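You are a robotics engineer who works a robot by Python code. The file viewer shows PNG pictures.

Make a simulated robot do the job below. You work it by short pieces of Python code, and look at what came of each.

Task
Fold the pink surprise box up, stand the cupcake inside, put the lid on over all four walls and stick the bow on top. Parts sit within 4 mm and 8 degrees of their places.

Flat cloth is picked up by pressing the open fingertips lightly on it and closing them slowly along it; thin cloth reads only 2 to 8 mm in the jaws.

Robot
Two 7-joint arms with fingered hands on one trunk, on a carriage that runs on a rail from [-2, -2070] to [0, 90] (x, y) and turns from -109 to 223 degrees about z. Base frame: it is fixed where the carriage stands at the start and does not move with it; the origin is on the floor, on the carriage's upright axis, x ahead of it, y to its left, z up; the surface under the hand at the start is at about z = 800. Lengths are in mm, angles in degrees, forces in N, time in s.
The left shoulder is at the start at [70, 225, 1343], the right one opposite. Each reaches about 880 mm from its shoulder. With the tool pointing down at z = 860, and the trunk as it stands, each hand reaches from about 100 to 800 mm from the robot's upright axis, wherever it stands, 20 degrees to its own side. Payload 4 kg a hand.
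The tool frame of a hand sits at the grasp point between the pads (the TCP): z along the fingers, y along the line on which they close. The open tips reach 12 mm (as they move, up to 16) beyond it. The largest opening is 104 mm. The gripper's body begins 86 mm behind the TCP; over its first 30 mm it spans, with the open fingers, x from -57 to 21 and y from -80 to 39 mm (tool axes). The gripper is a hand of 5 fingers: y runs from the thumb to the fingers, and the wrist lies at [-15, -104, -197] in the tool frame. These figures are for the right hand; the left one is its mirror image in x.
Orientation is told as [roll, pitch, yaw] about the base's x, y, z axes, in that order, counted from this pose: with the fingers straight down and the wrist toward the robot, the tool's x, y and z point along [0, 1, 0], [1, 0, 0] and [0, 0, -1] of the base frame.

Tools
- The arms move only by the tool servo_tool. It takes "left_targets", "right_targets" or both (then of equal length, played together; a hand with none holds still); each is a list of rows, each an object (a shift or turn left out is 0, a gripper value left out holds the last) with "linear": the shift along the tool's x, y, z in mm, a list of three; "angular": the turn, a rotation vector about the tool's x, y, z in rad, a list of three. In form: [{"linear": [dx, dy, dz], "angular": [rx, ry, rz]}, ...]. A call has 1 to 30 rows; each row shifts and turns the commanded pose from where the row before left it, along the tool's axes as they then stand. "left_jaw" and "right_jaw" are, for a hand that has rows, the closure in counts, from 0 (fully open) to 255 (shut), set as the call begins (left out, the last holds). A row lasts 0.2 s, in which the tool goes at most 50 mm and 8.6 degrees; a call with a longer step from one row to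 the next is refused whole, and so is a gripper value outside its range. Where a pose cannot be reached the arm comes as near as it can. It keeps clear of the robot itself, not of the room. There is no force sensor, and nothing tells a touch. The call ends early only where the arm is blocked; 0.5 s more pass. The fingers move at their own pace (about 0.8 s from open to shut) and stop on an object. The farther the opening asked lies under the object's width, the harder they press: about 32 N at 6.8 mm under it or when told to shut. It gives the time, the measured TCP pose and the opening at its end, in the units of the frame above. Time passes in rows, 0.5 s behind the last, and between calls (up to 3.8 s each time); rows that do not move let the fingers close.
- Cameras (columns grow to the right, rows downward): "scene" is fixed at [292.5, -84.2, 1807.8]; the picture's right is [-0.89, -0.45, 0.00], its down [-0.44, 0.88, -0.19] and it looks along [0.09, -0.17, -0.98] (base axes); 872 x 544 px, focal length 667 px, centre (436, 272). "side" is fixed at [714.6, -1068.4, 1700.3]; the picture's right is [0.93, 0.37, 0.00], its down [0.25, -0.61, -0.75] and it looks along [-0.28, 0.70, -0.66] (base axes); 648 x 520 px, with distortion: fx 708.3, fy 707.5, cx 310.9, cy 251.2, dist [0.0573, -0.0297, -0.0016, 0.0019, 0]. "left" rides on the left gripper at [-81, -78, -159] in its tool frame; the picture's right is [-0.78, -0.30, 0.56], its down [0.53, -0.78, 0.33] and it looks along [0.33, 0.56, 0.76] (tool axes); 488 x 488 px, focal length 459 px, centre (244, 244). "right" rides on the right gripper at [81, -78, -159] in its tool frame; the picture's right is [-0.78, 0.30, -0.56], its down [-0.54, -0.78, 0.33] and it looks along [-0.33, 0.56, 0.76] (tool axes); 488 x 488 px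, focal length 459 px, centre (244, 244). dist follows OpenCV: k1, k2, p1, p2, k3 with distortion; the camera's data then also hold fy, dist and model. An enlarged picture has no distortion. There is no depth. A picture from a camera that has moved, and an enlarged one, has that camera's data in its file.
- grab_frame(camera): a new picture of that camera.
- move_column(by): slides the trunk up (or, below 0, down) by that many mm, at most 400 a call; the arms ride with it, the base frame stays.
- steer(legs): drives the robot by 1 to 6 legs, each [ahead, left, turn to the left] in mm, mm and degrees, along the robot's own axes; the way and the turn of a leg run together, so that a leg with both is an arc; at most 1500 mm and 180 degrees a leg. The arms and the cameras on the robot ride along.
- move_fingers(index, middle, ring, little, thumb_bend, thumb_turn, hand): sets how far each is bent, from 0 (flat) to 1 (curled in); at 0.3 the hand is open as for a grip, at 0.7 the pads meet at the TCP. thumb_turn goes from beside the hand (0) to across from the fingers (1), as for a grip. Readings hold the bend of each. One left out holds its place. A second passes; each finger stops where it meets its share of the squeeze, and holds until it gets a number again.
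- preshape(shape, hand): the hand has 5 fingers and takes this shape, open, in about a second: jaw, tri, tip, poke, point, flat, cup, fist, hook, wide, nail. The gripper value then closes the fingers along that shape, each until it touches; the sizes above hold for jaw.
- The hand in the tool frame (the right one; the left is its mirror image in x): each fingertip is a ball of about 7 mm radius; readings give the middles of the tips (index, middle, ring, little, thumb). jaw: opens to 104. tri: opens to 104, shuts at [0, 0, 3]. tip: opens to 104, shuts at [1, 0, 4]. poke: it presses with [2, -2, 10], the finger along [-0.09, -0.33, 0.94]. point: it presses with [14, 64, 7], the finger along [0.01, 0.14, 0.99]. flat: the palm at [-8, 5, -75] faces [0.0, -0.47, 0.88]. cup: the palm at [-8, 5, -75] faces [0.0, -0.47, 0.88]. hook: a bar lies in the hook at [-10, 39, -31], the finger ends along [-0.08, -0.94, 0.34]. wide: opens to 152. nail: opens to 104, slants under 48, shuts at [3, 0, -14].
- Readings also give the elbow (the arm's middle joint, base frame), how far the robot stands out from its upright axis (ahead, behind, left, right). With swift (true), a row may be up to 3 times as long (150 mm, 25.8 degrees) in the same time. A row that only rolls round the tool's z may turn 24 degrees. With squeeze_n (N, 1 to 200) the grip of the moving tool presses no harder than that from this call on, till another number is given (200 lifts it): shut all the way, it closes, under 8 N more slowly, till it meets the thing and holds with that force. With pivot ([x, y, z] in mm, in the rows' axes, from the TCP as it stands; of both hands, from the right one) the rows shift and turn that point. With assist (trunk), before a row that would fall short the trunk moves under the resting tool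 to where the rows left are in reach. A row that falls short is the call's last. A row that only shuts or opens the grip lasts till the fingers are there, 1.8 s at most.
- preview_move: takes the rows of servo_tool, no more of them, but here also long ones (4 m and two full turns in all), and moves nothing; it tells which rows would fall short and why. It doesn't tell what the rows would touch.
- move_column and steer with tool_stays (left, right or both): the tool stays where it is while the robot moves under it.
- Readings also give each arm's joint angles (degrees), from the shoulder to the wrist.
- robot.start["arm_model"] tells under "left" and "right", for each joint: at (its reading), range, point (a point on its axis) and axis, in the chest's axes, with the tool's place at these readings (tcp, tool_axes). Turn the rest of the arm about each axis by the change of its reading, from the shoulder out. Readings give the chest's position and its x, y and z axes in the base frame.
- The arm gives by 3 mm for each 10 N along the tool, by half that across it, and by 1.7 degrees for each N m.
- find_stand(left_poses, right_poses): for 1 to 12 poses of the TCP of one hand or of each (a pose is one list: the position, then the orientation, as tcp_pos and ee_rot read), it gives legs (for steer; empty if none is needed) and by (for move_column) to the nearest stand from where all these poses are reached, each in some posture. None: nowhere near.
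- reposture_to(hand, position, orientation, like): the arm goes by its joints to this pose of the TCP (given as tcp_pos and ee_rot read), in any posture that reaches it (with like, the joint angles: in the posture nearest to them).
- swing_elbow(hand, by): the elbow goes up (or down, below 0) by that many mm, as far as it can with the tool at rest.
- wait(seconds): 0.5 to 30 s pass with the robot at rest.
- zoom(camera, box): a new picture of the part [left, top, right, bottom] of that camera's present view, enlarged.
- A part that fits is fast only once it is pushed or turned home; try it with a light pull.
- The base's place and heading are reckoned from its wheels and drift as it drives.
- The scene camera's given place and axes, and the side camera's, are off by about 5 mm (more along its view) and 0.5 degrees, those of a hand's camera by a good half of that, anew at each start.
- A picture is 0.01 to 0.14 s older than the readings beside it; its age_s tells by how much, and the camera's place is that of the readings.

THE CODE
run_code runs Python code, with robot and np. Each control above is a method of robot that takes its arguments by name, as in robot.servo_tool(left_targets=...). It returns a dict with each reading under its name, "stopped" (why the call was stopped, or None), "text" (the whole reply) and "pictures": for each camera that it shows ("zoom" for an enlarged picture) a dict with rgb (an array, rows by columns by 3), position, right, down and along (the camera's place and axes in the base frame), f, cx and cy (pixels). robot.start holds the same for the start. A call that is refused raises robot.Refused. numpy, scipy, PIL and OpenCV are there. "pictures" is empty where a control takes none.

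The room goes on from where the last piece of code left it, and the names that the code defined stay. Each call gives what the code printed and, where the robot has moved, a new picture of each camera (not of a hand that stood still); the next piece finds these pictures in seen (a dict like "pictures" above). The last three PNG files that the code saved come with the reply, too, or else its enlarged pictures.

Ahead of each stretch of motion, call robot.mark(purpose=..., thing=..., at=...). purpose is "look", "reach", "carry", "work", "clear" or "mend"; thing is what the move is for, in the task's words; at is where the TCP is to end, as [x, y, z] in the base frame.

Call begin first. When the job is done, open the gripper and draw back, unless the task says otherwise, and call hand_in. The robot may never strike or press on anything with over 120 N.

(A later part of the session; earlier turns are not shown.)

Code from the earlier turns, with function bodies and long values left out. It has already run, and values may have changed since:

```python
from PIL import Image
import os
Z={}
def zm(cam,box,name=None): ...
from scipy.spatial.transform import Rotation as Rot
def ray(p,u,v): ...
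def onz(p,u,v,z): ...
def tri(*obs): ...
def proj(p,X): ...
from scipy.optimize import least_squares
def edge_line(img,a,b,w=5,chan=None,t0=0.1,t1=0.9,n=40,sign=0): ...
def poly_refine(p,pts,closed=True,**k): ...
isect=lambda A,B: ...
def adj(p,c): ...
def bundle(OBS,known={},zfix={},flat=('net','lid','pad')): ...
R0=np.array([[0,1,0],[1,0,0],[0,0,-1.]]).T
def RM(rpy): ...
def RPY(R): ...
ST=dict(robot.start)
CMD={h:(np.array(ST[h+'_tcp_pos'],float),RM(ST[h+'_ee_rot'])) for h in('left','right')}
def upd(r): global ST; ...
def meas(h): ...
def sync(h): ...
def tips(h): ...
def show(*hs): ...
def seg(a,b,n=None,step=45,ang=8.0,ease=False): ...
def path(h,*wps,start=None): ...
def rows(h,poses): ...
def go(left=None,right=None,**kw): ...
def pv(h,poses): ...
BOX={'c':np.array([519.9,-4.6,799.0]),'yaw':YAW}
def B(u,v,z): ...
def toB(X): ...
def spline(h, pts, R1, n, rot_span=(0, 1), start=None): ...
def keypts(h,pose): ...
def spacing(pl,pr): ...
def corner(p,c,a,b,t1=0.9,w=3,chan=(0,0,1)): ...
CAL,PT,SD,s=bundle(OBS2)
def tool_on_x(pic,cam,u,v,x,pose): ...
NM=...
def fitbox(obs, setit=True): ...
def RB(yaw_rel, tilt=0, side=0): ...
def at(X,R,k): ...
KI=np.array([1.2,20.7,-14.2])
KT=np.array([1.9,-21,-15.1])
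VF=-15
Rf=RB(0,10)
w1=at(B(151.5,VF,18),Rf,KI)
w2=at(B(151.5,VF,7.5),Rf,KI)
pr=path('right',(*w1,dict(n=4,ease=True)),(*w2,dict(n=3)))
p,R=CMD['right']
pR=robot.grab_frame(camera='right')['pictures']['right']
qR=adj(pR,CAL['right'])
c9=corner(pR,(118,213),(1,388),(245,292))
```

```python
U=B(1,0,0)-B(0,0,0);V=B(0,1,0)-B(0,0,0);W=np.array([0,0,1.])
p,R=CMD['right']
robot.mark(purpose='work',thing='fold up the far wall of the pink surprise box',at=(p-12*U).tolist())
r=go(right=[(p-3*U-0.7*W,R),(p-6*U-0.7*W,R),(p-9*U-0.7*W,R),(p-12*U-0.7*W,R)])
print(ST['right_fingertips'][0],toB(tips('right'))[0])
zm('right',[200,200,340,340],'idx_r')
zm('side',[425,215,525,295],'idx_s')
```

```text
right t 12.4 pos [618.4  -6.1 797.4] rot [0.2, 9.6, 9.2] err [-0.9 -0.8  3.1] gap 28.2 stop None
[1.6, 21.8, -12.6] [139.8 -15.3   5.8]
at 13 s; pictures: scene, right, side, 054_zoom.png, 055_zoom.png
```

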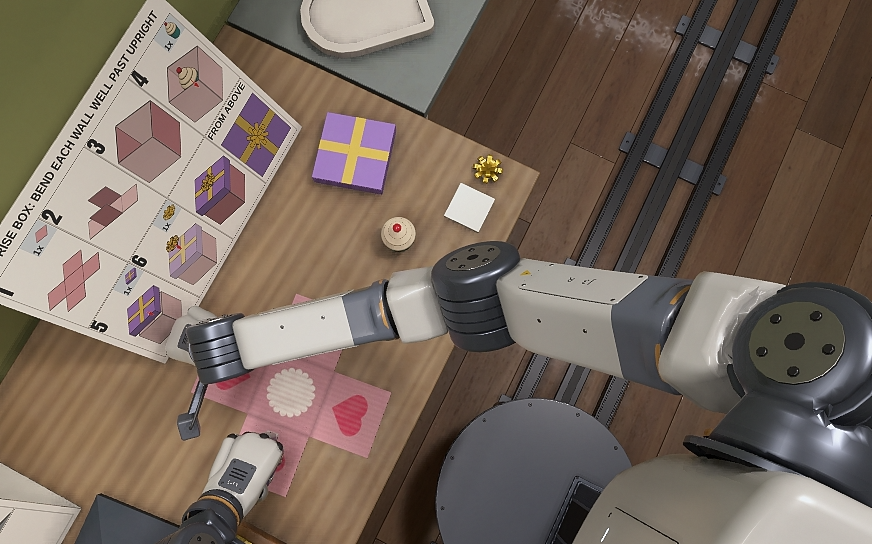

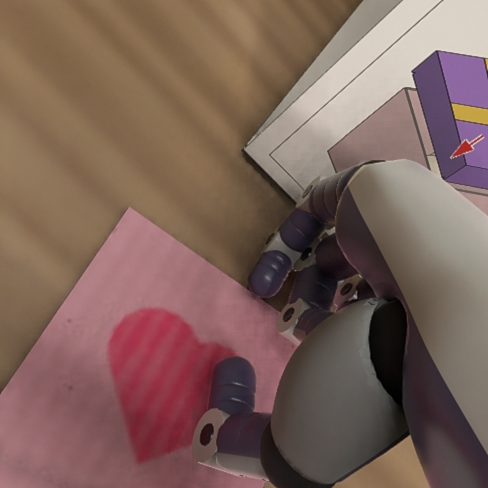

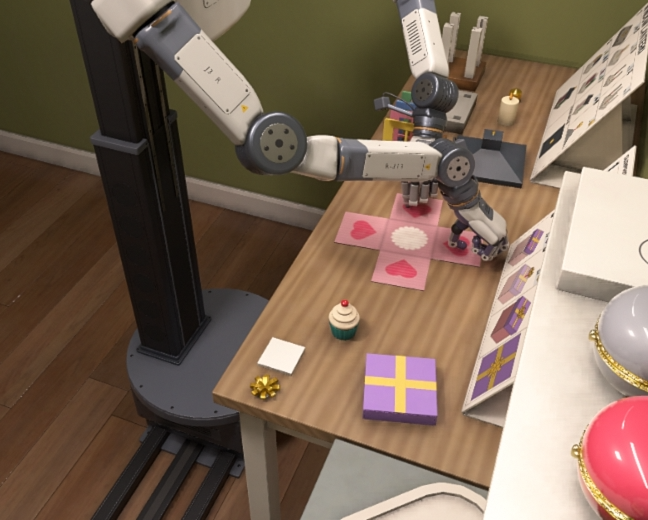

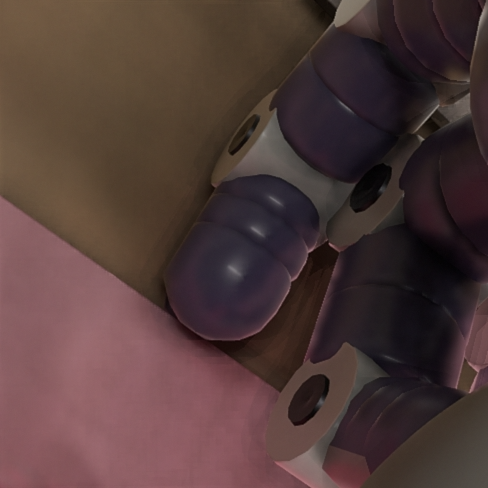

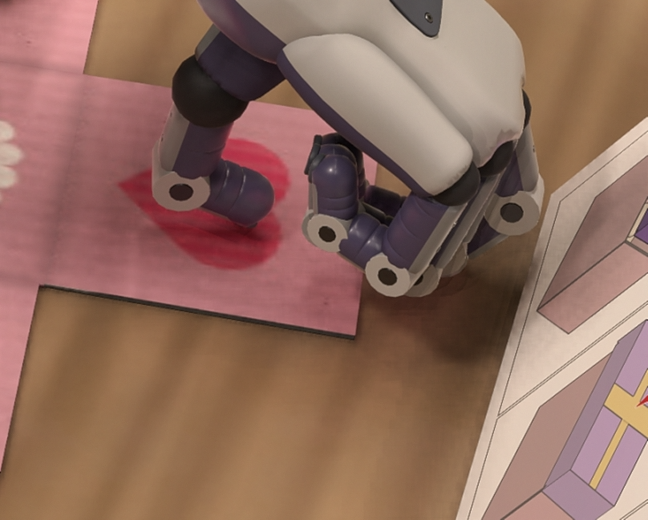

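```python
pi=Z['idx_r'];q=adj(pi,CAL['right'])
o,d=ray(q,228,282);T=tips('right')[0];Xb=o+d*((T-o)@d);print('ball',toB(Xb))
for z in (800.5,802):
    e=[onz(q,*uv,z) for uv in[(0,195),(165,308),(280,390)]]
    dd=e[2]-e[0];dd/=np.linalg.norm(dd);n=np.array([-dd[1],dd[0],0]);print(z,[toB(x) for x in e],'dist',(Xb-e[0])@n)
p2=zm('side',[330,180,505,310],'net_side2')
zm('side',[428,250,488,275],'edge')
```

```text
ball [139.5 -17.1   6.5]
800.5 [array([135.4,  11.4,   0.1]), array([134.8, -13.8,   0.1]), array([134.1, -32.8,   0.1])] dist 4.967816426242066
802 [array([134.8,  11.8,   1.6]), array([134.2, -13.1,   1.6]), array([133.5, -31.9,   1.6])] dist 5.590467347241999
at 13 s; pictures: 057_zoom.png, 058_zoom.png
```

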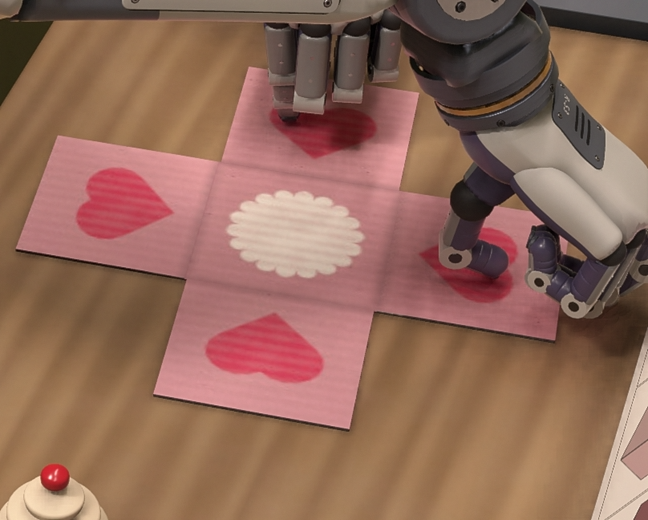

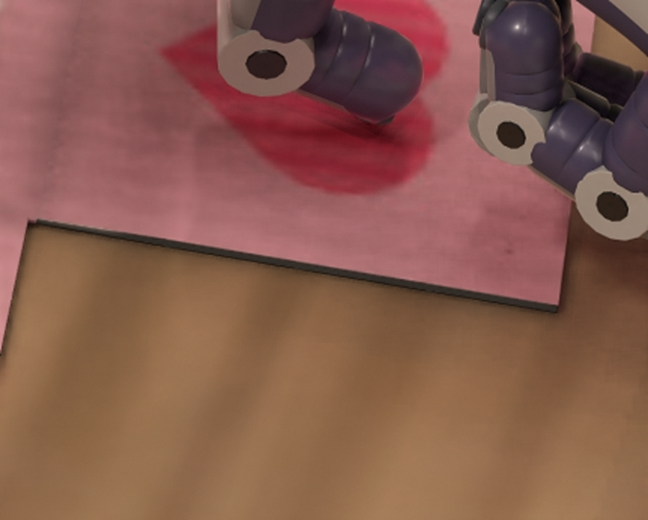

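```python
def netfit(p2,cl,use={0:(1,11),1:(0,2),3:(2,4),4:(3,5),2:(1,3)},cam='side',**k):
    return fitbox([(cam,p2,(*NM[i],1.5),corner(p2,cl[i],cl[a],cl[b],w=4,chan=(.5,0,1))) for i,(a,b) in use.items()],**k)
netfit(Z['net_side2'],{0:(350,429),1:(153,394),2:(186,278),3:(16,249),4:(58,136),5:(221,161),11:(373,311)})
U=B(1,0,0)-B(0,0,0);V=B(0,1,0)-B(0,0,0)
p,R=CMD['right']
r=go(right=[(p-0.2*U+3*W,R),(p-0.6*U+6*W,R),(p-1.0*U+9*W,R),(p-1.5*U+13*W,R)])
print(ST['right_fingertips'][0],toB(tips('right'))[0])
zm('right',[200,200,340,340],'idx_r')
zm('side',[420,215,520,295],'idx_s')
```

```text
box [494.77, -7.33, 6.82] res [-0.1, -0.0, 0.1, 0.0, 0.0, 0.0, -0.0, 0.1, 0.1, -0.1]
right t 13.8 pos [615.9  -4.4 807.9] rot [0.3, 10.1, 9.2] err [-1.9  1.   0.6] gap 26.3 stop None
[2.0, 19.9, -15.0] [142.7  -8.6  18.8]
at 14 s; pictures: scene, right, side, 060_zoom.png, 061_zoom.png
```

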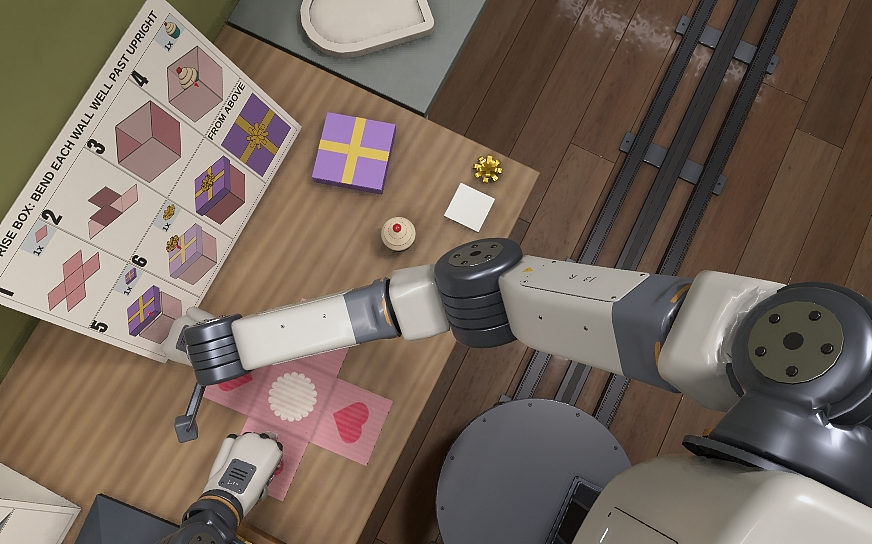

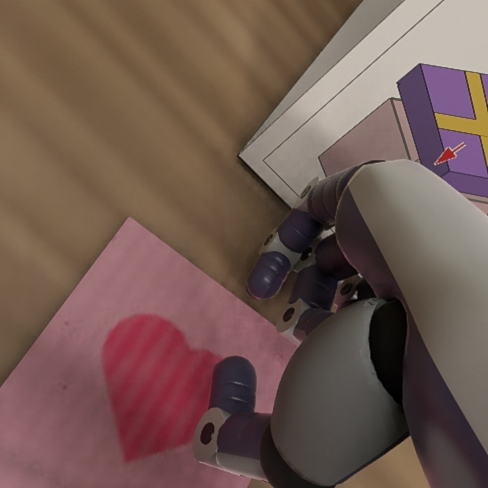

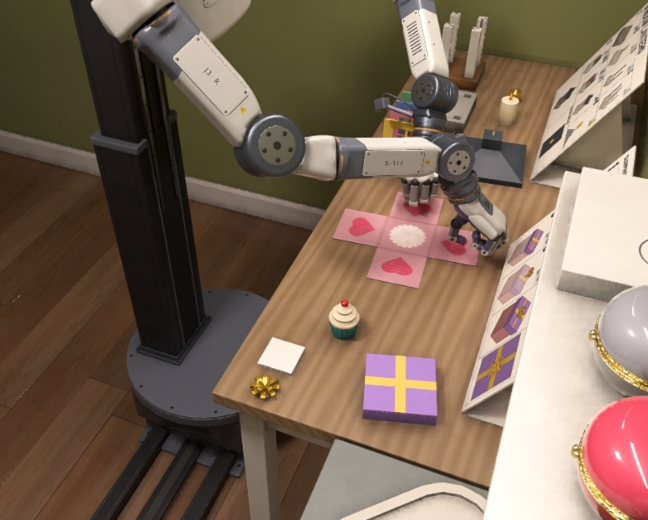

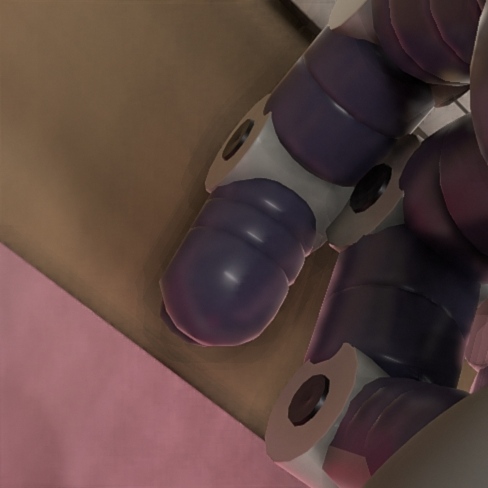

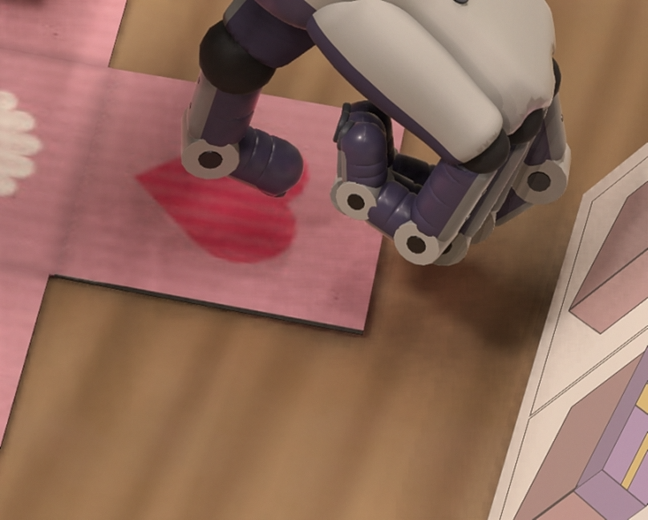

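```python
pose=meas('right')
pa=zm('right',[235,235,315,315],'ia')
pb=zm('right',[185,345,285,470],'tb')
pc=zm('side',[445,225,475,250],'tc')
print(ST['right_fingertips'])
```

```text
[[2.0, 19.9, -15.0], [-9.2, -3.7, -46.3], [-25.4, -7.0, -54.2], [-36.4, -8.3, -61.9], [1.9, -21.0, -15.1]]
at 14 s; pictures: 063_zoom.png, 064_zoom.png, 065_zoom.png
```

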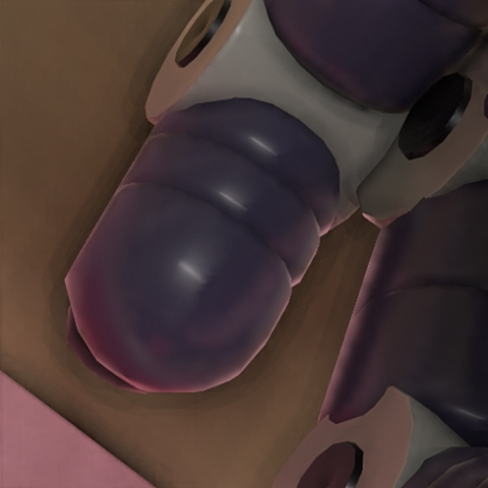

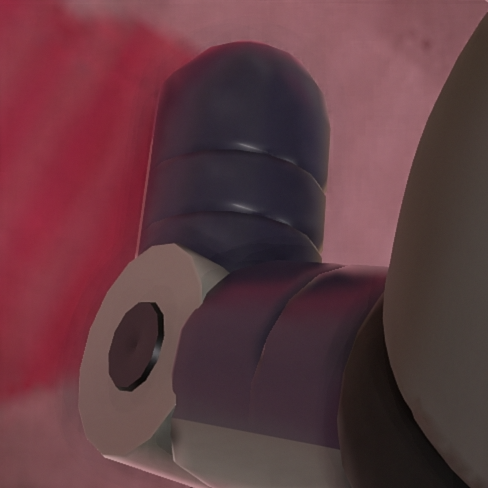

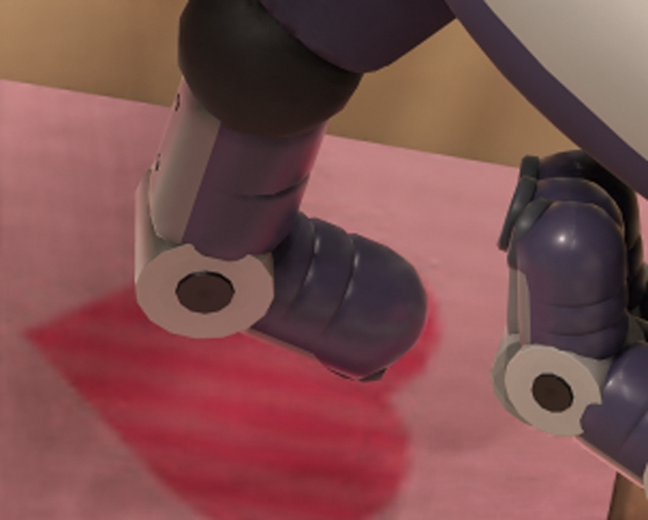

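```python
def plane(pic,cam,a,b):
    q=adj(pic,CAL[cam]);n=np.cross(ray(q,*a)[1],ray(q,*b)[1]);return pose[1].T@n/np.linalg.norm(n)
def slant(n,ax=(1,0,0)):
    d=np.cross(n,ax);d/=np.linalg.norm(d)
    if d[2]<0:d=-d
    return np.round(d,2).tolist(),round(float(np.degrees(np.arctan2(d[2],abs(d[1])))),1)
i1=plane(pa,'right',(66,283),(150,132));i2=plane(pa,'right',(262,360),(338,205))
t1=plane(pb,'right',(160,90),(136,258));t2=plane(pb,'right',(329,125),(321,255))
t3=plane(pc,'side',(245,333),(352,378));t4=plane(pc,'side',(305,214),(392,248))
for nm,n in dict(i1=i1,i2=i2,t1=t1,t2=t2,t3=t3,t4=t4).items():print(nm,slant(n),slant(n,(1,-0.1,0.1)))
print('thumb two views',np.round(np.cross(t1+t2,t3+t4)/np.linalg.norm(np.cross(t1+t2,t3+t4)),2).tolist())
print('index two edges',np.round(np.cross(i1,i2)/np.linalg.norm(np.cross(i1,i2)),2).tolist())
for x in(-4,-2,0,2):print(x,'thumb nail',tool_on_x(pc,'side',384,374,x,pose),'ball',tool_on_x(pc,'side',362,308,2,pose))
for x in (2,4,6):print(x,'index nail',tool_on_x(pa,'right',69,338,x,pose),tool_on_x(pa,'right',125,388,x-4,pose),'ball',tool_on_x(pa,'right',170,292,1.5,pose))
```

```text
i1 ([0.0, -0.93, 0.38], 22.1) ([-0.14, -0.74, 0.66], 41.8)
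i2 ([0.0, -0.95, 0.31], 17.9) ([-0.14, -0.83, 0.54], 33.4)
t1 ([-0.0, 0.93, 0.38], 22.0) ([0.07, 0.96, 0.27], 15.5)
t2 ([-0.0, 0.93, 0.36], 21.0) ([0.07, 0.96, 0.27], 15.9)
t3 ([-0.0, 0.99, 0.16], 9.2) ([0.08, 0.97, 0.22], 12.6)
t4 ([-0.0, 0.99, 0.13], 7.3) ([0.08, 0.98, 0.19], 10.8)
thumb two views [-0.1, -0.97, -0.22]
index two edges [0.15, -0.99, 0.02]
-4 thumb nail [ -4.  -17.7  -9.6] ball [  2.  -22.2 -13.9]
-2 thumb nail [ -2.  -17.3  -8. ] ball [  2.  -22.2 -13.9]
0 thumb nail [  0.  -16.9  -6.3] ball [  2.  -22.2 -13.9]
2 thumb nail [  2.  -16.5  -4.7] ball [  2.  -22.2 -13.9]
2 index nail [ 2.  17.6 -4.1] [-2.  15.  -6.8] ball [  1.5  18.2 -15.1]
4 index nail [ 4.  15.2 -8.1] [  0.   12.8 -10.5] ball [  1.5  18.2 -15.1]
6 index nail [  6.   12.7 -12.1] [  2.   10.5 -14.3] ball [  1.5  18.2 -15.1]
at 14 s; pictures: none, as the robot has not moved
```

```python
print(sorted(os.listdir('.'))[-30:])
import glob
f=sorted(glob.glob('*right*.png'))[-3:];print(f)
im=Image.open(f[-1]);print(im.info)
```

```text
['.link', '.mark', '.new', '.shown', 'now.json', 'pics', 'printed.txt']
[]
Traceback (most recent call last):
  File "code27", line 5, in <module>
    im=Image.open(f[-1]);print(im.info)
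                  ~^^^^
IndexError: list index out of range
at 14 s; pictures: none, as the robot has not moved
```

```python
print(sorted(os.listdir('pics'))[-30:])
f=sorted(glob.glob('pics/*right*.png'));print(f)
im=Image.open(f[-2]);print(im.info)
```

```text
['056_left.json', '056_left.png', '056_right.json', '056_right.png', '056_scene.json', '056_scene.png', '056_side.json', '056_side.png', '057_zoom.json', '057_zoom.png', '058_zoom.json', '058_zoom.png', '060_zoom.json', '060_zoom.png', '061_zoom.json', '061_zoom.png', '062_left.json', '062_left.png', '062_right.json', '062_right.png', '062_scene.json', '062_scene.png', '062_side.json', '062_side.png', '063_zoom.json', '063_zoom.png', '064_zoom.json', '064_zoom.png', '065_zoom.json', '065_zoom.png']
['pics/000_right.png', 'pics/001_right.png', 'pics/026_right.png', 'pics/029_right.png', 'pics/031_right.png', 'pics/033_right.png', 'pics/039_right.png', 'pics/042_right.png', 'pics/046_right.png', 'pics/049_right.png', 'pics/050_right.png', 'pics/056_right.png', 'pics/062_right.png']
{}
at 14 s; pictures: none, as the robot has not moved
```

```python
import json
def load(n):
    d=json.load(open('pics/%s.json'%n));d={k:(np.array(v) if isinstance(v,list) else v) for k,v in d.items()};d['rgb']=np.array(Image.open('pics/%s.png'%n).convert('RGB'));return d
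pr56=load('056_right');print({k:v for k,v in pr56.items() if k!='rgb'})
# box pose then: 494.77,-7.33,6.82 (side camera)
qs=adj(Z['edge'],CAL['side']);qr=adj(pr56,CAL['right'])
c9=corner(pr56,(130,207),(1,392),(245,289));print(c9)
c10=corner(Z['edge'],(558,304),(36,219),(570,215),w=4,chan=(.5,0,1));print(c10,toB(onz(qs,*c10,801.9)))
P9=B(*NM[9],1.5)
# thumb ball centre in the hand picture (from the 'tb' zoom) and index ball centre (from 054 zoom)
tb=np.array([185+243*100/488*1.25-12.5*1,345+130*125/488]) 
qtb=adj(Z['tb'],CAL['right']);dtb=ray(qtb,244,128)[1];Bm=np.stack([qtb['right'],qtb['down'],qtb['along']],1);dcam=Bm.T@dtb
camt=np.array([81,-78,-159.]);Lt=np.linalg.norm(KT-camt);Li=np.linalg.norm(np.array([1.5,21.3,-13.8])-camt)
Br=np.stack([qr['right'],qr['down'],qr['along']],1)
q54=adj(load('054_zoom'),CAL['right']);di=ray(q54,228,280)[1]
def res(x):
    o=qr['position']+x;qq=dict(qr);qq['position']=o
    T=o+Br@dcam*Lt
    return np.r_[(proj(qq,P9)-c9)*0.4,(proj(qs,T)-[381,75])/5.45]
s=least_squares(res,[0,0,0]);print(s.x,s.fun)
o=qr['position']+s.x;print('thumb',toB(o+Br@dcam*Lt),'index',toB(o+di*Li))
qq=dict(q54);qq['position']=q54['position']+s.x
print([toB(onz(qq,*uv,801.9)) for uv in[(0,195),(165,308),(280,390)]])
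```

```text
{'position': array([556.5,  65.5, 969.7]), 'right': array([ 0.5, -0.7,  0.5]), 'down': array([-0.7, -0.7, -0.2]), 'along': array([ 0.5, -0.3, -0.8]), 'f': 458.6, 'cx': 244.0, 'cy': 244.0, 'age_s': 0.022}
[129.3 206.7]
[558.4 305.6] [140.3 -49.8   1.5]
[0.2 0.6 0.6] [-0.2  0.5 -0.5  0.2]
thumb [103.8 -13.7  15.8] index [146.7 -12.    7.2]
[array([141. ,  16.3,   1.5]), array([141.4,  -8.7,   1.5]), array([141.3, -27.6,   1.5])]
at 14 s; pictures: none, as the robot has not moved
```

```python
p2=zm('side',[328,180,503,310],'net_side2')
old=dict(c=BOX['c'].copy(),yaw=BOX['yaw'])
```

```text
at 14 s; pictures: 066_zoom.png
```

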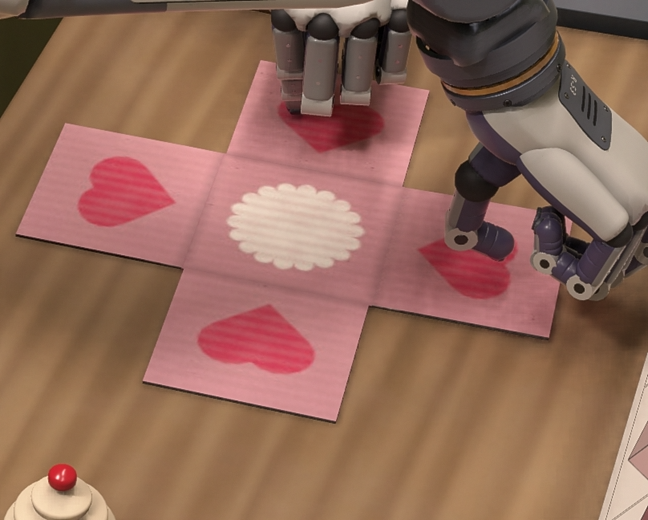

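```python
e_old=B(140.3,-10,0)
netfit(p2,{0:(336,420),1:(143,381),2:(184,268),3:(16,235),4:(66,124),5:(227,153),11:(369,305)})
print('old edge point in new frame',toB(e_old),'index',toB(tips('right')[0]),'holder',toB(tips('left')[0]))
r=robot.grab_frame(camera='left');print(r['text'][:300])
show('left')
Image.fromarray(r['pictures']['left']['rgb']).save('l.png')
```

```text
box [489.58, -3.05, 4.38] res [-0.1, -0.0, 0.1, -0.0, -0.0, 0.0, -0.0, 0.1, 0.1, -0.1]
old edge point in new frame [145.5  -8.7   0. ] index [147.8  -7.2  18.8] holder [-18.6  98.4  10.6]
taken
left t 13.8 pos [466.6  88.2 811.2] rot [0.0, -0.3, -83.5] err [-1.3 -1.1  1.7] gap 0.0 stop None
at 14 s; pictures: l.png
```

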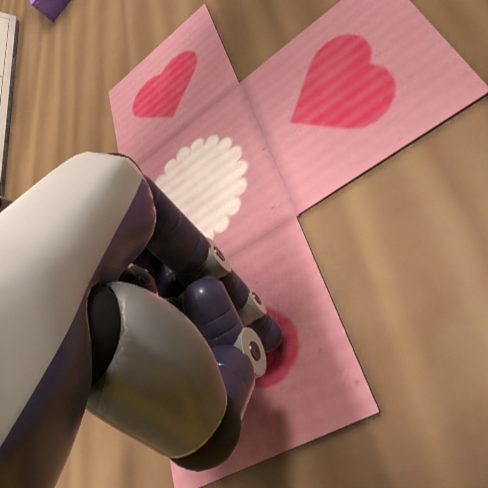

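```python
U=B(1,0,0)-B(0,0,0);V=B(0,1,0)-B(0,0,0)
VF=-10
Rf=RB(0,1.5)
off=np.array([2.3,-0.5,0])
w1=at(B(151,VF,14)+off,Rf,KI);w2=at(B(151,VF,5.5)+off,Rf,KI)
pr=path('right',(*w1,dict(n=2)),(*w2,dict(n=3)))
p,R=CMD['left']
pl=path('left',(p+1.5*U-4.5*W,None,dict(n=4)))
robot.mark(purpose='mend',thing='far wall of the pink surprise box',at=w2[0].tolist())
r=go(left=pl,right=pr)
print(ST['right_fingertips'][0],toB(tips('right'))[[0,4]],ST['left_fingertips'][0])
zm('right',[200,200,340,340],'idx_r')
zm('side',[420,215,520,295],'idx_s')
```

```text
left t 16.1 pos [469.2  86.7 809.8] rot [0.0, -0.3, -83.4] err [-0.2 -2.7  4.8] gap 0.0 stop None
right t 16.1 pos [621.1  -4.5 793.5] rot [0.4, 1.6, 4.3] err [-1.2  0.3  1.3] gap 27.0 stop None
[2.9, 20.0, -13.7] [[151.4  -8.7   6.3]
 [109.4  -9.3   8.9]] [-4.5, -7.2, -1.2]
at 16 s; pictures: scene, right, side, 069_zoom.png, 070_zoom.png
```

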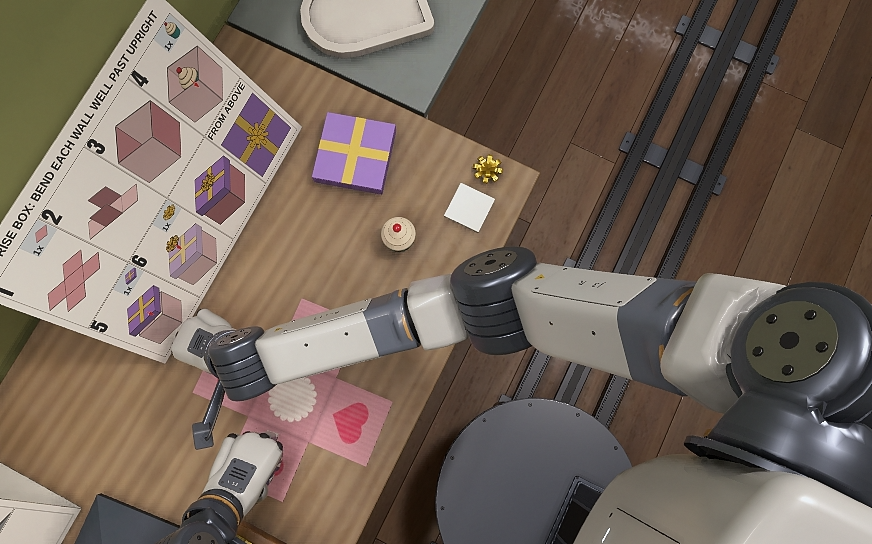

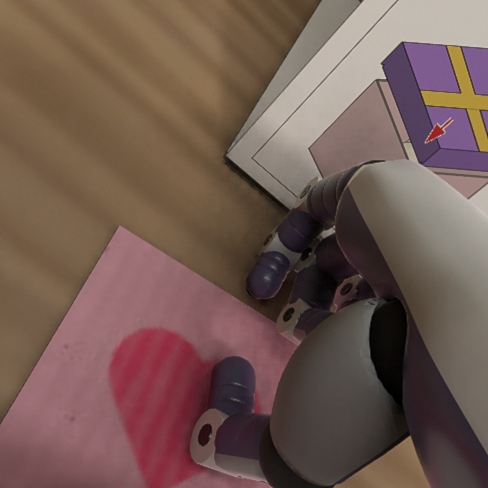

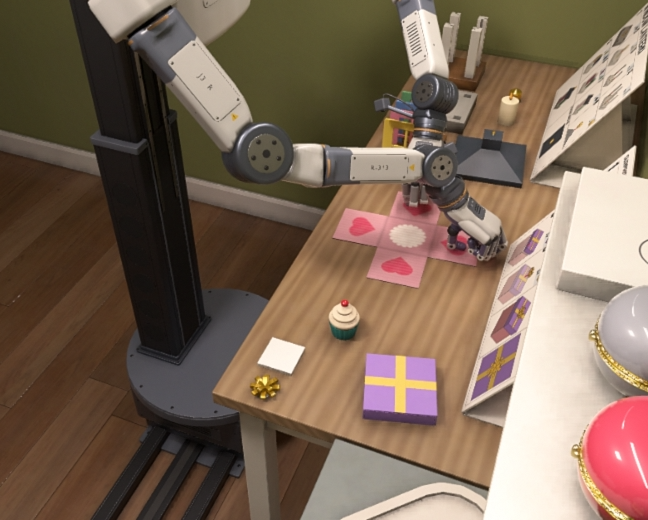

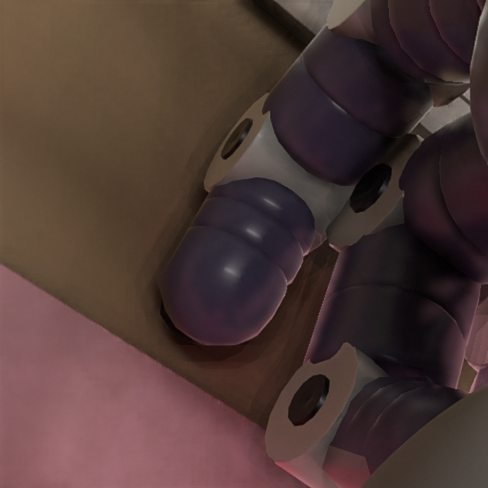

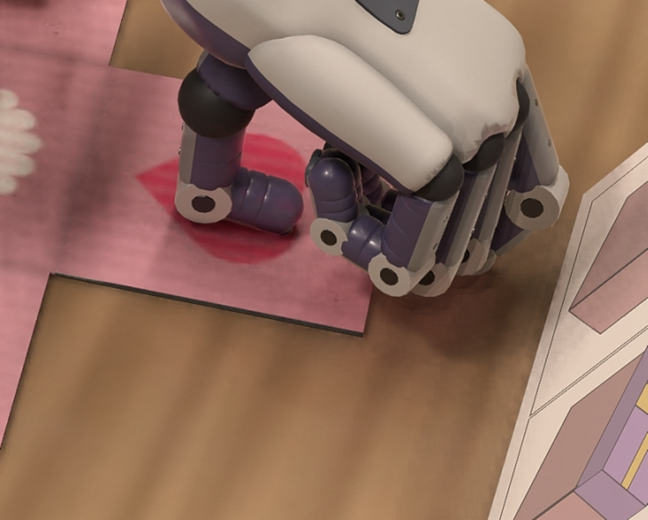

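```python
r=upd(robot.move_fingers(thumb_bend=0.95,hand='right'))
show('left','right');print(ST['right_fingertips'],ST['right_bend'],toB(tips('right'))[[0,4]],ST['left_fingertips'][0])
zm('right',[200,200,340,340],'idx_r')
zm('side',[420,215,520,295],'idx_s')
```

```text
left t 17.4 pos [469.1  87.  810. ] rot [0.1, -0.3, -83.4] err [-0.3 -2.4  5. ] gap 0.0 stop None
right t 17.4 pos [621.4  -1.8 797.2] rot [0.6, 1.4, 4.5] err [-0.9  3.   5. ] gap 9.6 stop None
[[1.6, 19.6, -14.4], [-9.2, -3.7, -46.3], [-25.4, -7.0, -54.2], [-36.4, -8.3, -61.9], [-0.8, -4.8, -12.7]] [0.71, 0.93, 0.95, 0.96, 0.58, 1.0] [[151.5  -7.3  10.7]
 [127.   -9.8   9.6]] [-4.3, -6.5, -0.5]
at 17 s; pictures: scene, right, side, 073_zoom.png, 074_zoom.png
```

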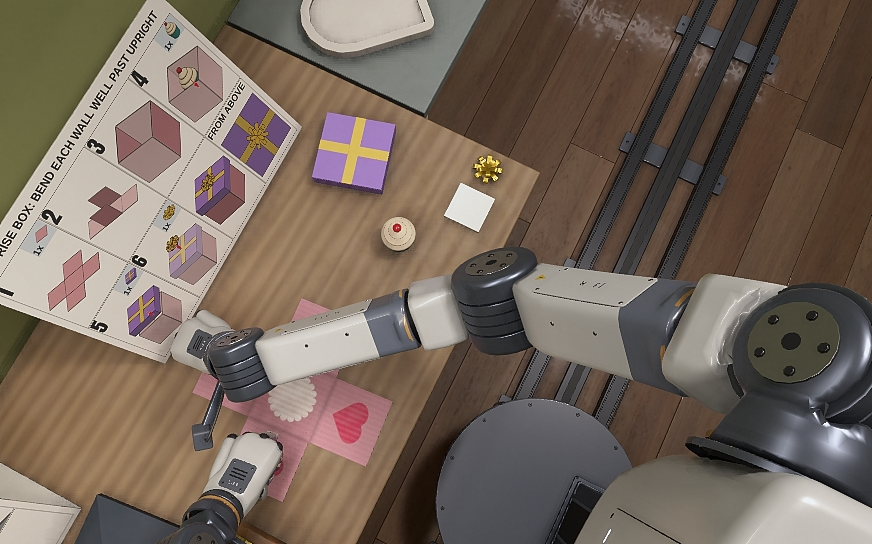

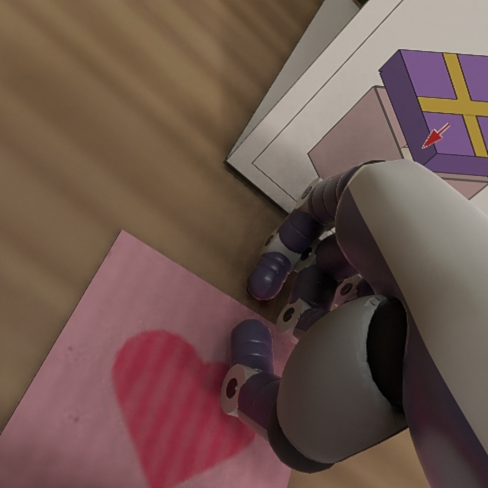

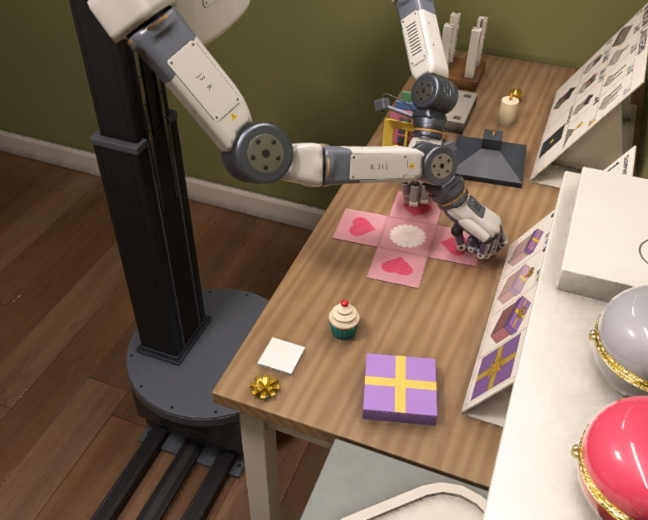

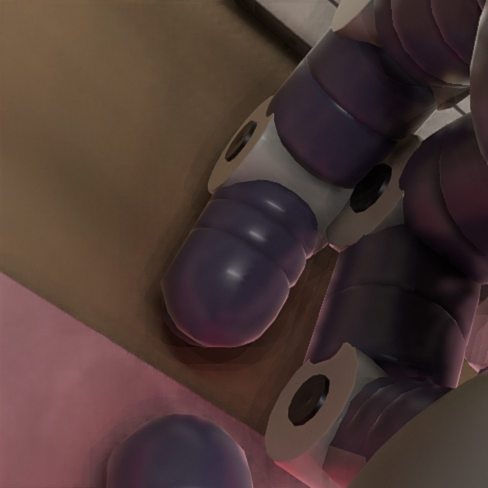

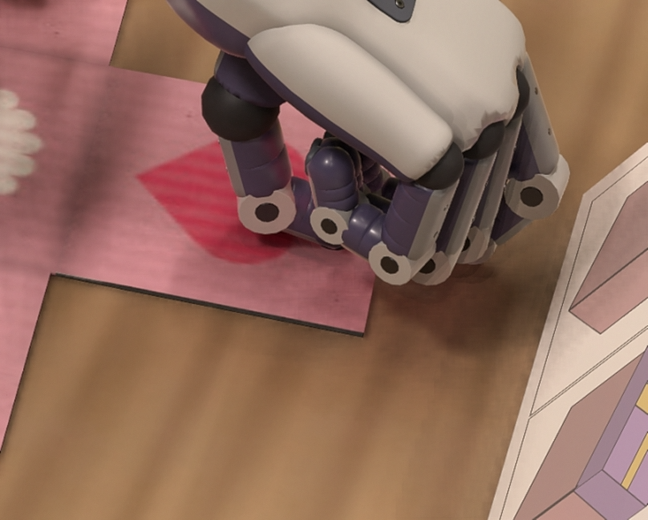

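```python
p,R=CMD['right']
r=go(right=[(p+8*W,R),(p+15*W,R)])
print(ST['right_fingertips'],ST['right_bend'])
if ST['right_bend'][4]<0.85:
    r=upd(robot.move_fingers(thumb_bend=0.95,hand='right'));print(ST['right_fingertips'],ST['right_bend'])
show('right')
zm('side',[420,205,520,285],'idx_s')
```

```text
right t 18.3 pos [619.1  -5.2 807. ] rot [0.3, 1.7, 4.5] err [-3.2 -0.4 -0.2] gap 9.0 stop None
[[1.6, 19.6, -14.4], [-9.2, -3.7, -46.3], [-25.4, -7.0, -54.2], [-36.4, -8.3, -61.9], [-0.8, -2.8, -11.9]] [0.71, 0.93, 0.95, 0.96, 0.59, 1.0]
[[2.1, 25.3, -12.8], [-8.7, -2.0, -47.5], [-25.4, -7.0, -54.2], [-36.4, -8.3, -61.9], [2.8, 15.9, -12.4]] [0.66, 0.93, 0.95, 0.96, 0.82, 1.0]
right t 19.6 pos [619.1  -4.  807.6] rot [0.3, 1.6, 4.5] err [-3.2  0.8  0.4] gap 0.0 stop None
at 20 s; pictures: scene, right, side, 078_zoom.png
```

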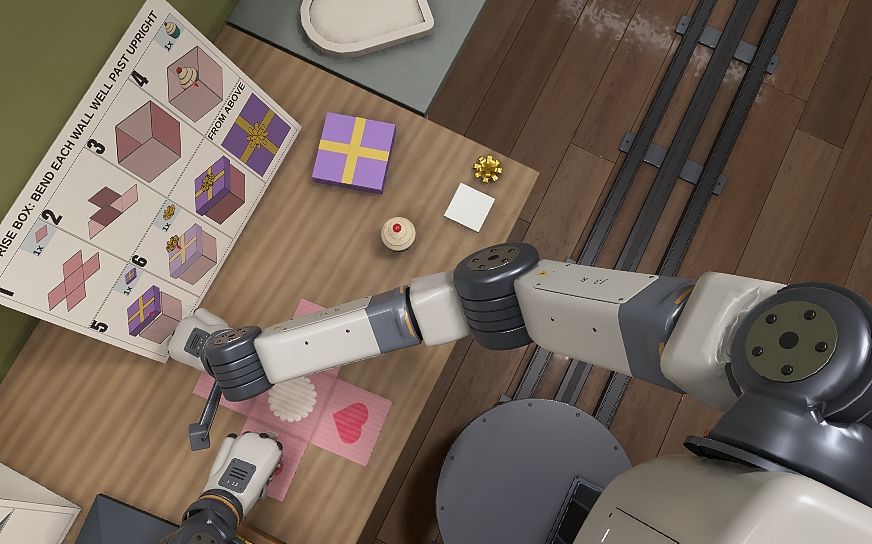

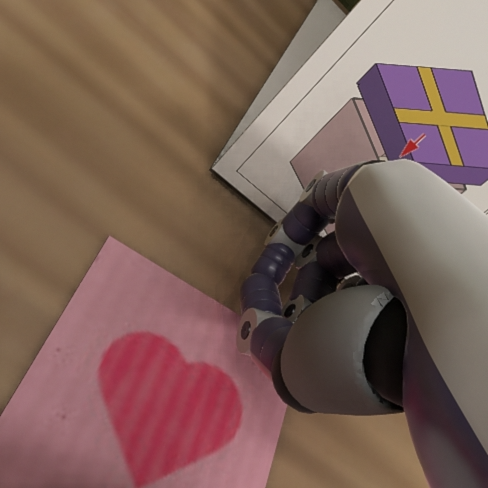

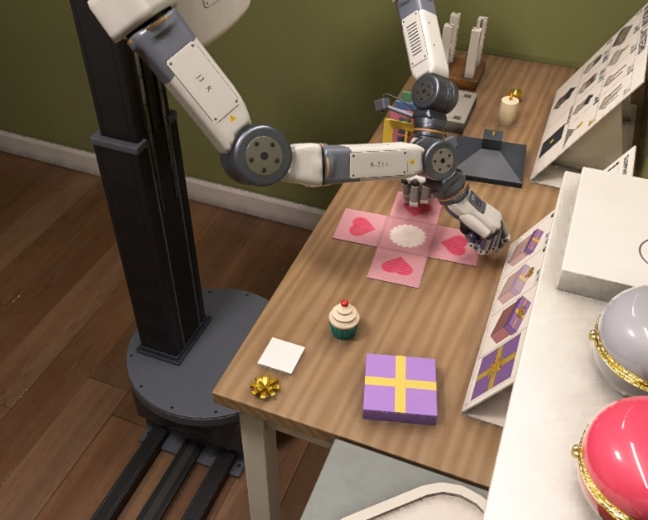

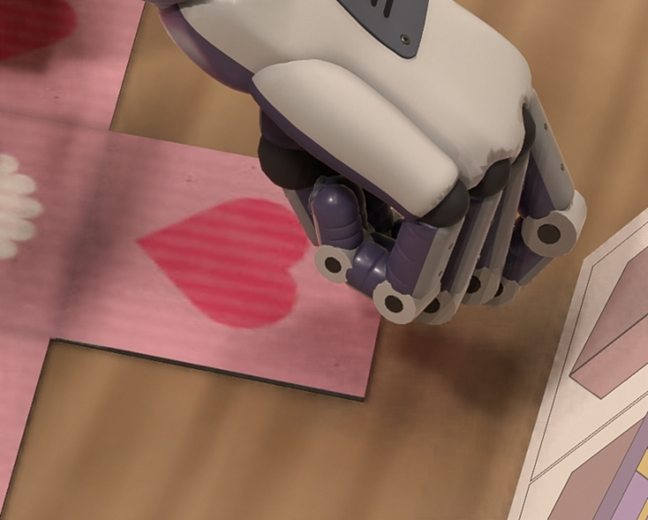

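```python
Rf=RB(0,3.4)
w1=at(B(150,VF,20)+off,Rf,KI);w2=at(B(150,VF,5.3)+off,Rf,KI)
pr=path('right',(*w1,dict(n=3)),(*w2,dict(n=4,ease=True)))
r=go(right=pr,right_jaw=190)
print(ST['right_fingertips'],ST['right_shape'],toB(tips('right'))[[0,4]])
zm('right',[180,230,400,450],'idx_r')
zm('side',[420,215,520,295],'idx_s')
```

```text
right t 21.5 pos [619.9  -4.2 795.5] rot [0.2, 3.4, 4.4] err [-1.   0.7  2.7] gap 27.0 stop None
[[2.0, 20.8, -13.6], [-9.3, -3.7, -47.5], [-25.4, -7.0, -54.2], [-36.4, -8.3, -61.9], [1.3, -20.8, -15.6]] nail [[151.4  -9.1   7.4]
 [110.   -9.9  11.9]]
at 22 s; pictures: scene, right, side, 081_zoom.png, 082_zoom.png
```

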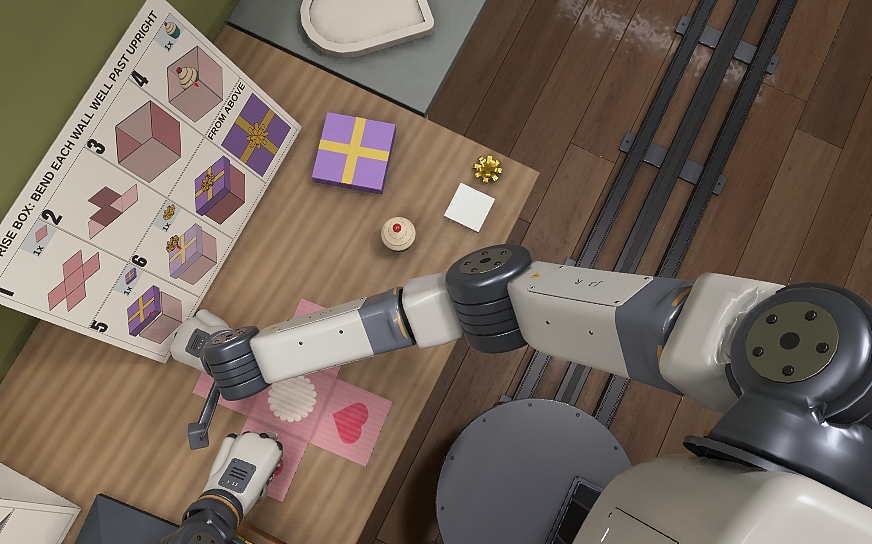

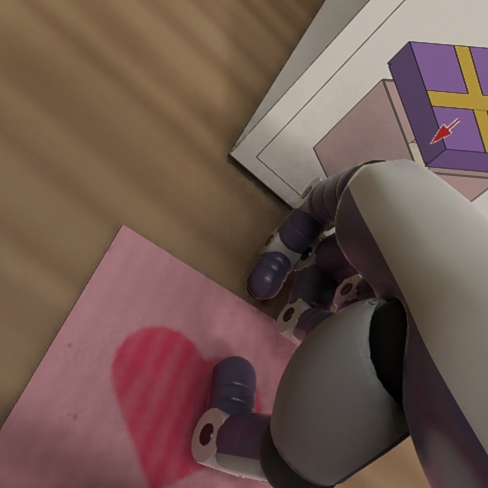

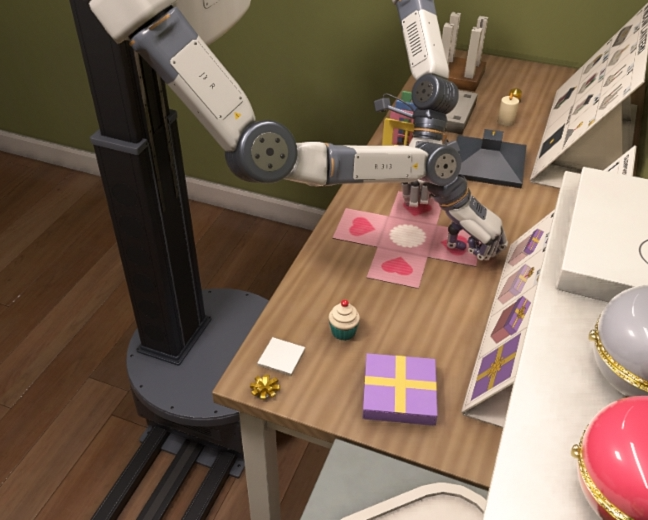

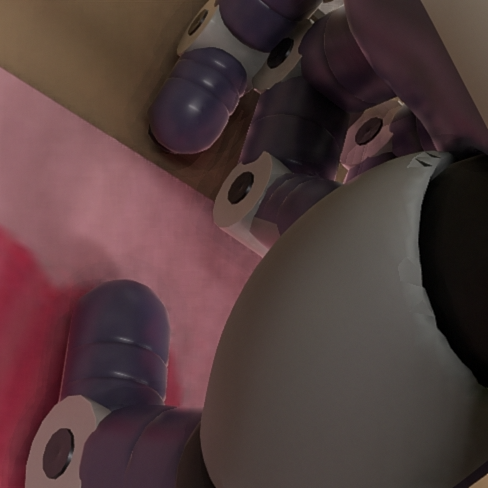

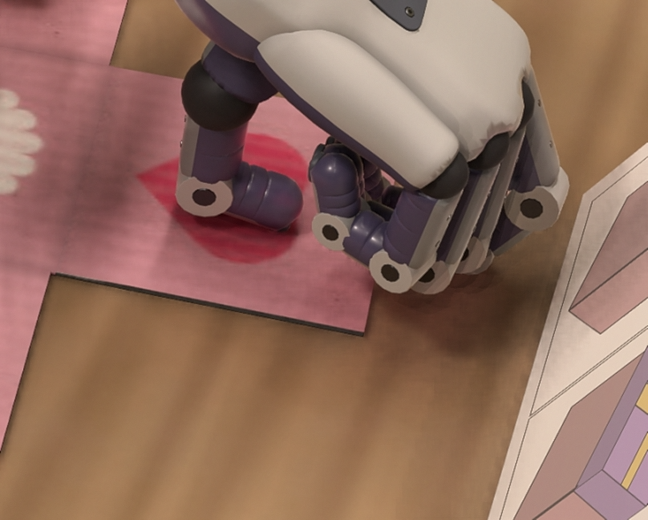

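```python
p,R=CMD['right']
robot.mark(purpose='work',thing='fold up the far wall of the pink surprise box',at=(p-11*U).tolist())
r=go(right=[(p-d*U+0.5*W,R) for d in(3,6,8.5,11)])
show('left');print(ST['right_fingertips'][0],toB(tips('right'))[0])
zm('right',[200,200,340,340],'idx_r')
zm('side',[420,215,520,295],'idx_s')
```

```text
right t 22.9 pos [610.9  -5.7 794.7] rot [0.2, 3.2, 4.3] err [1.  0.1 1.4] gap 29.3 stop None
left t 22.9 pos [469.   86.8 809.5] rot [-0.1, -0.2, -83.4] err [-0.4 -2.6  4.5] gap 0.0 stop None
[2.7, 22.5, -13.4] [144.   -9.3   6.4]
at 23 s; pictures: scene, right, side, 085_zoom.png, 086_zoom.png
```

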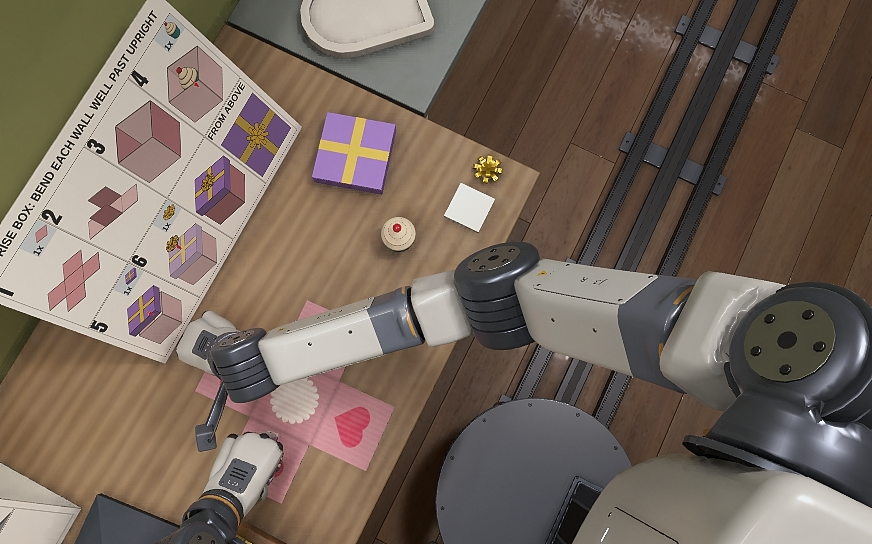

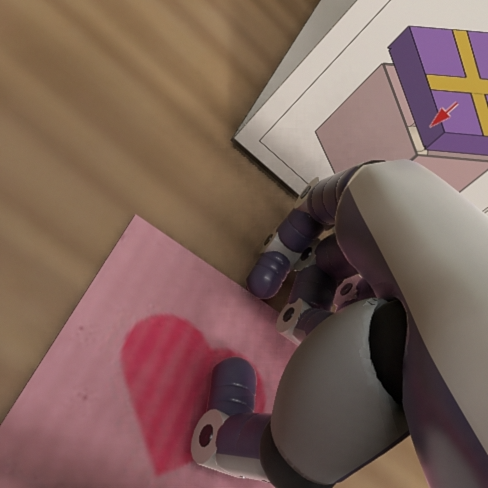

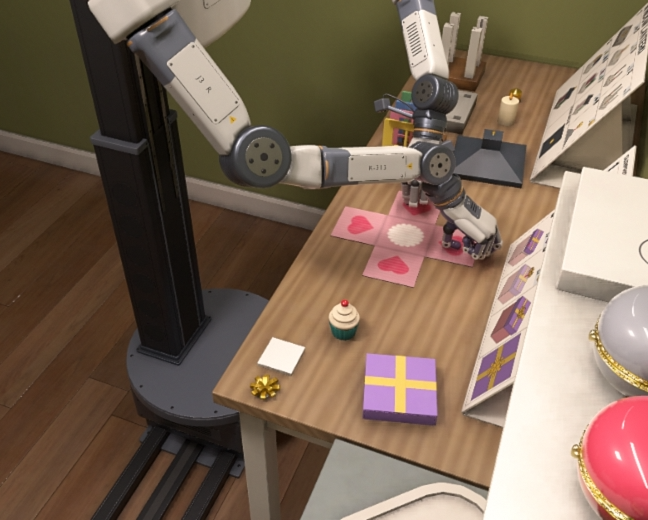

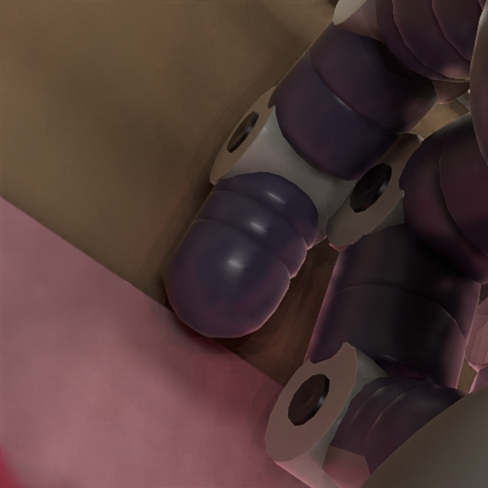

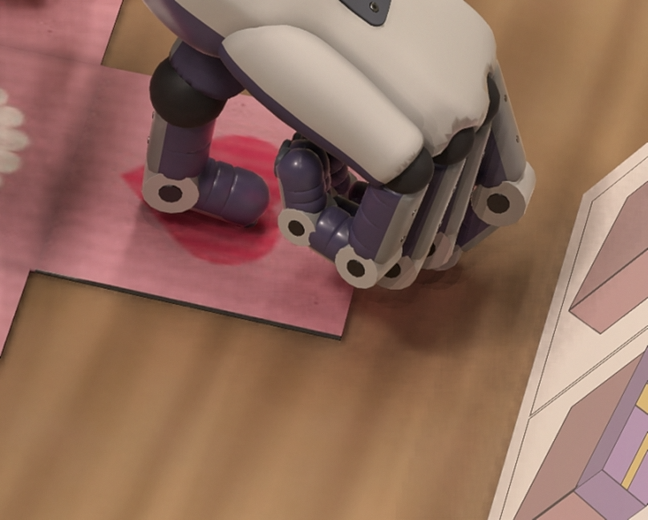

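```python
p,R=CMD['right']
r=go(right=[(p-a*U+b*W,R) for a,b in[(0,1.5),(0.3,3),(0.8,5),(1.5,7.5)]])
show('left');print(ST['right_fingertips'][0],toB(tips('right'))[0])
zm('right',[200,200,340,340],'idx_r')
zm('side',[420,215,520,295],'idx_s')
```

```text
right t 24.3 pos [606.5  -5.5 801. ] rot [0.1, 3.4, 4.4] err [-1.9  0.4  0.2] gap 26.2 stop None
left t 24.3 pos [466.7  87.7 808.6] rot [-0.1, -0.1, -83.4] err [-2.7 -1.7  3.6] gap 0.0 stop None
[1.6, 19.7, -14.3] [136.9  -9.8  13.7]
at 24 s; pictures: scene, right, side, 089_zoom.png, 090_zoom.png
```

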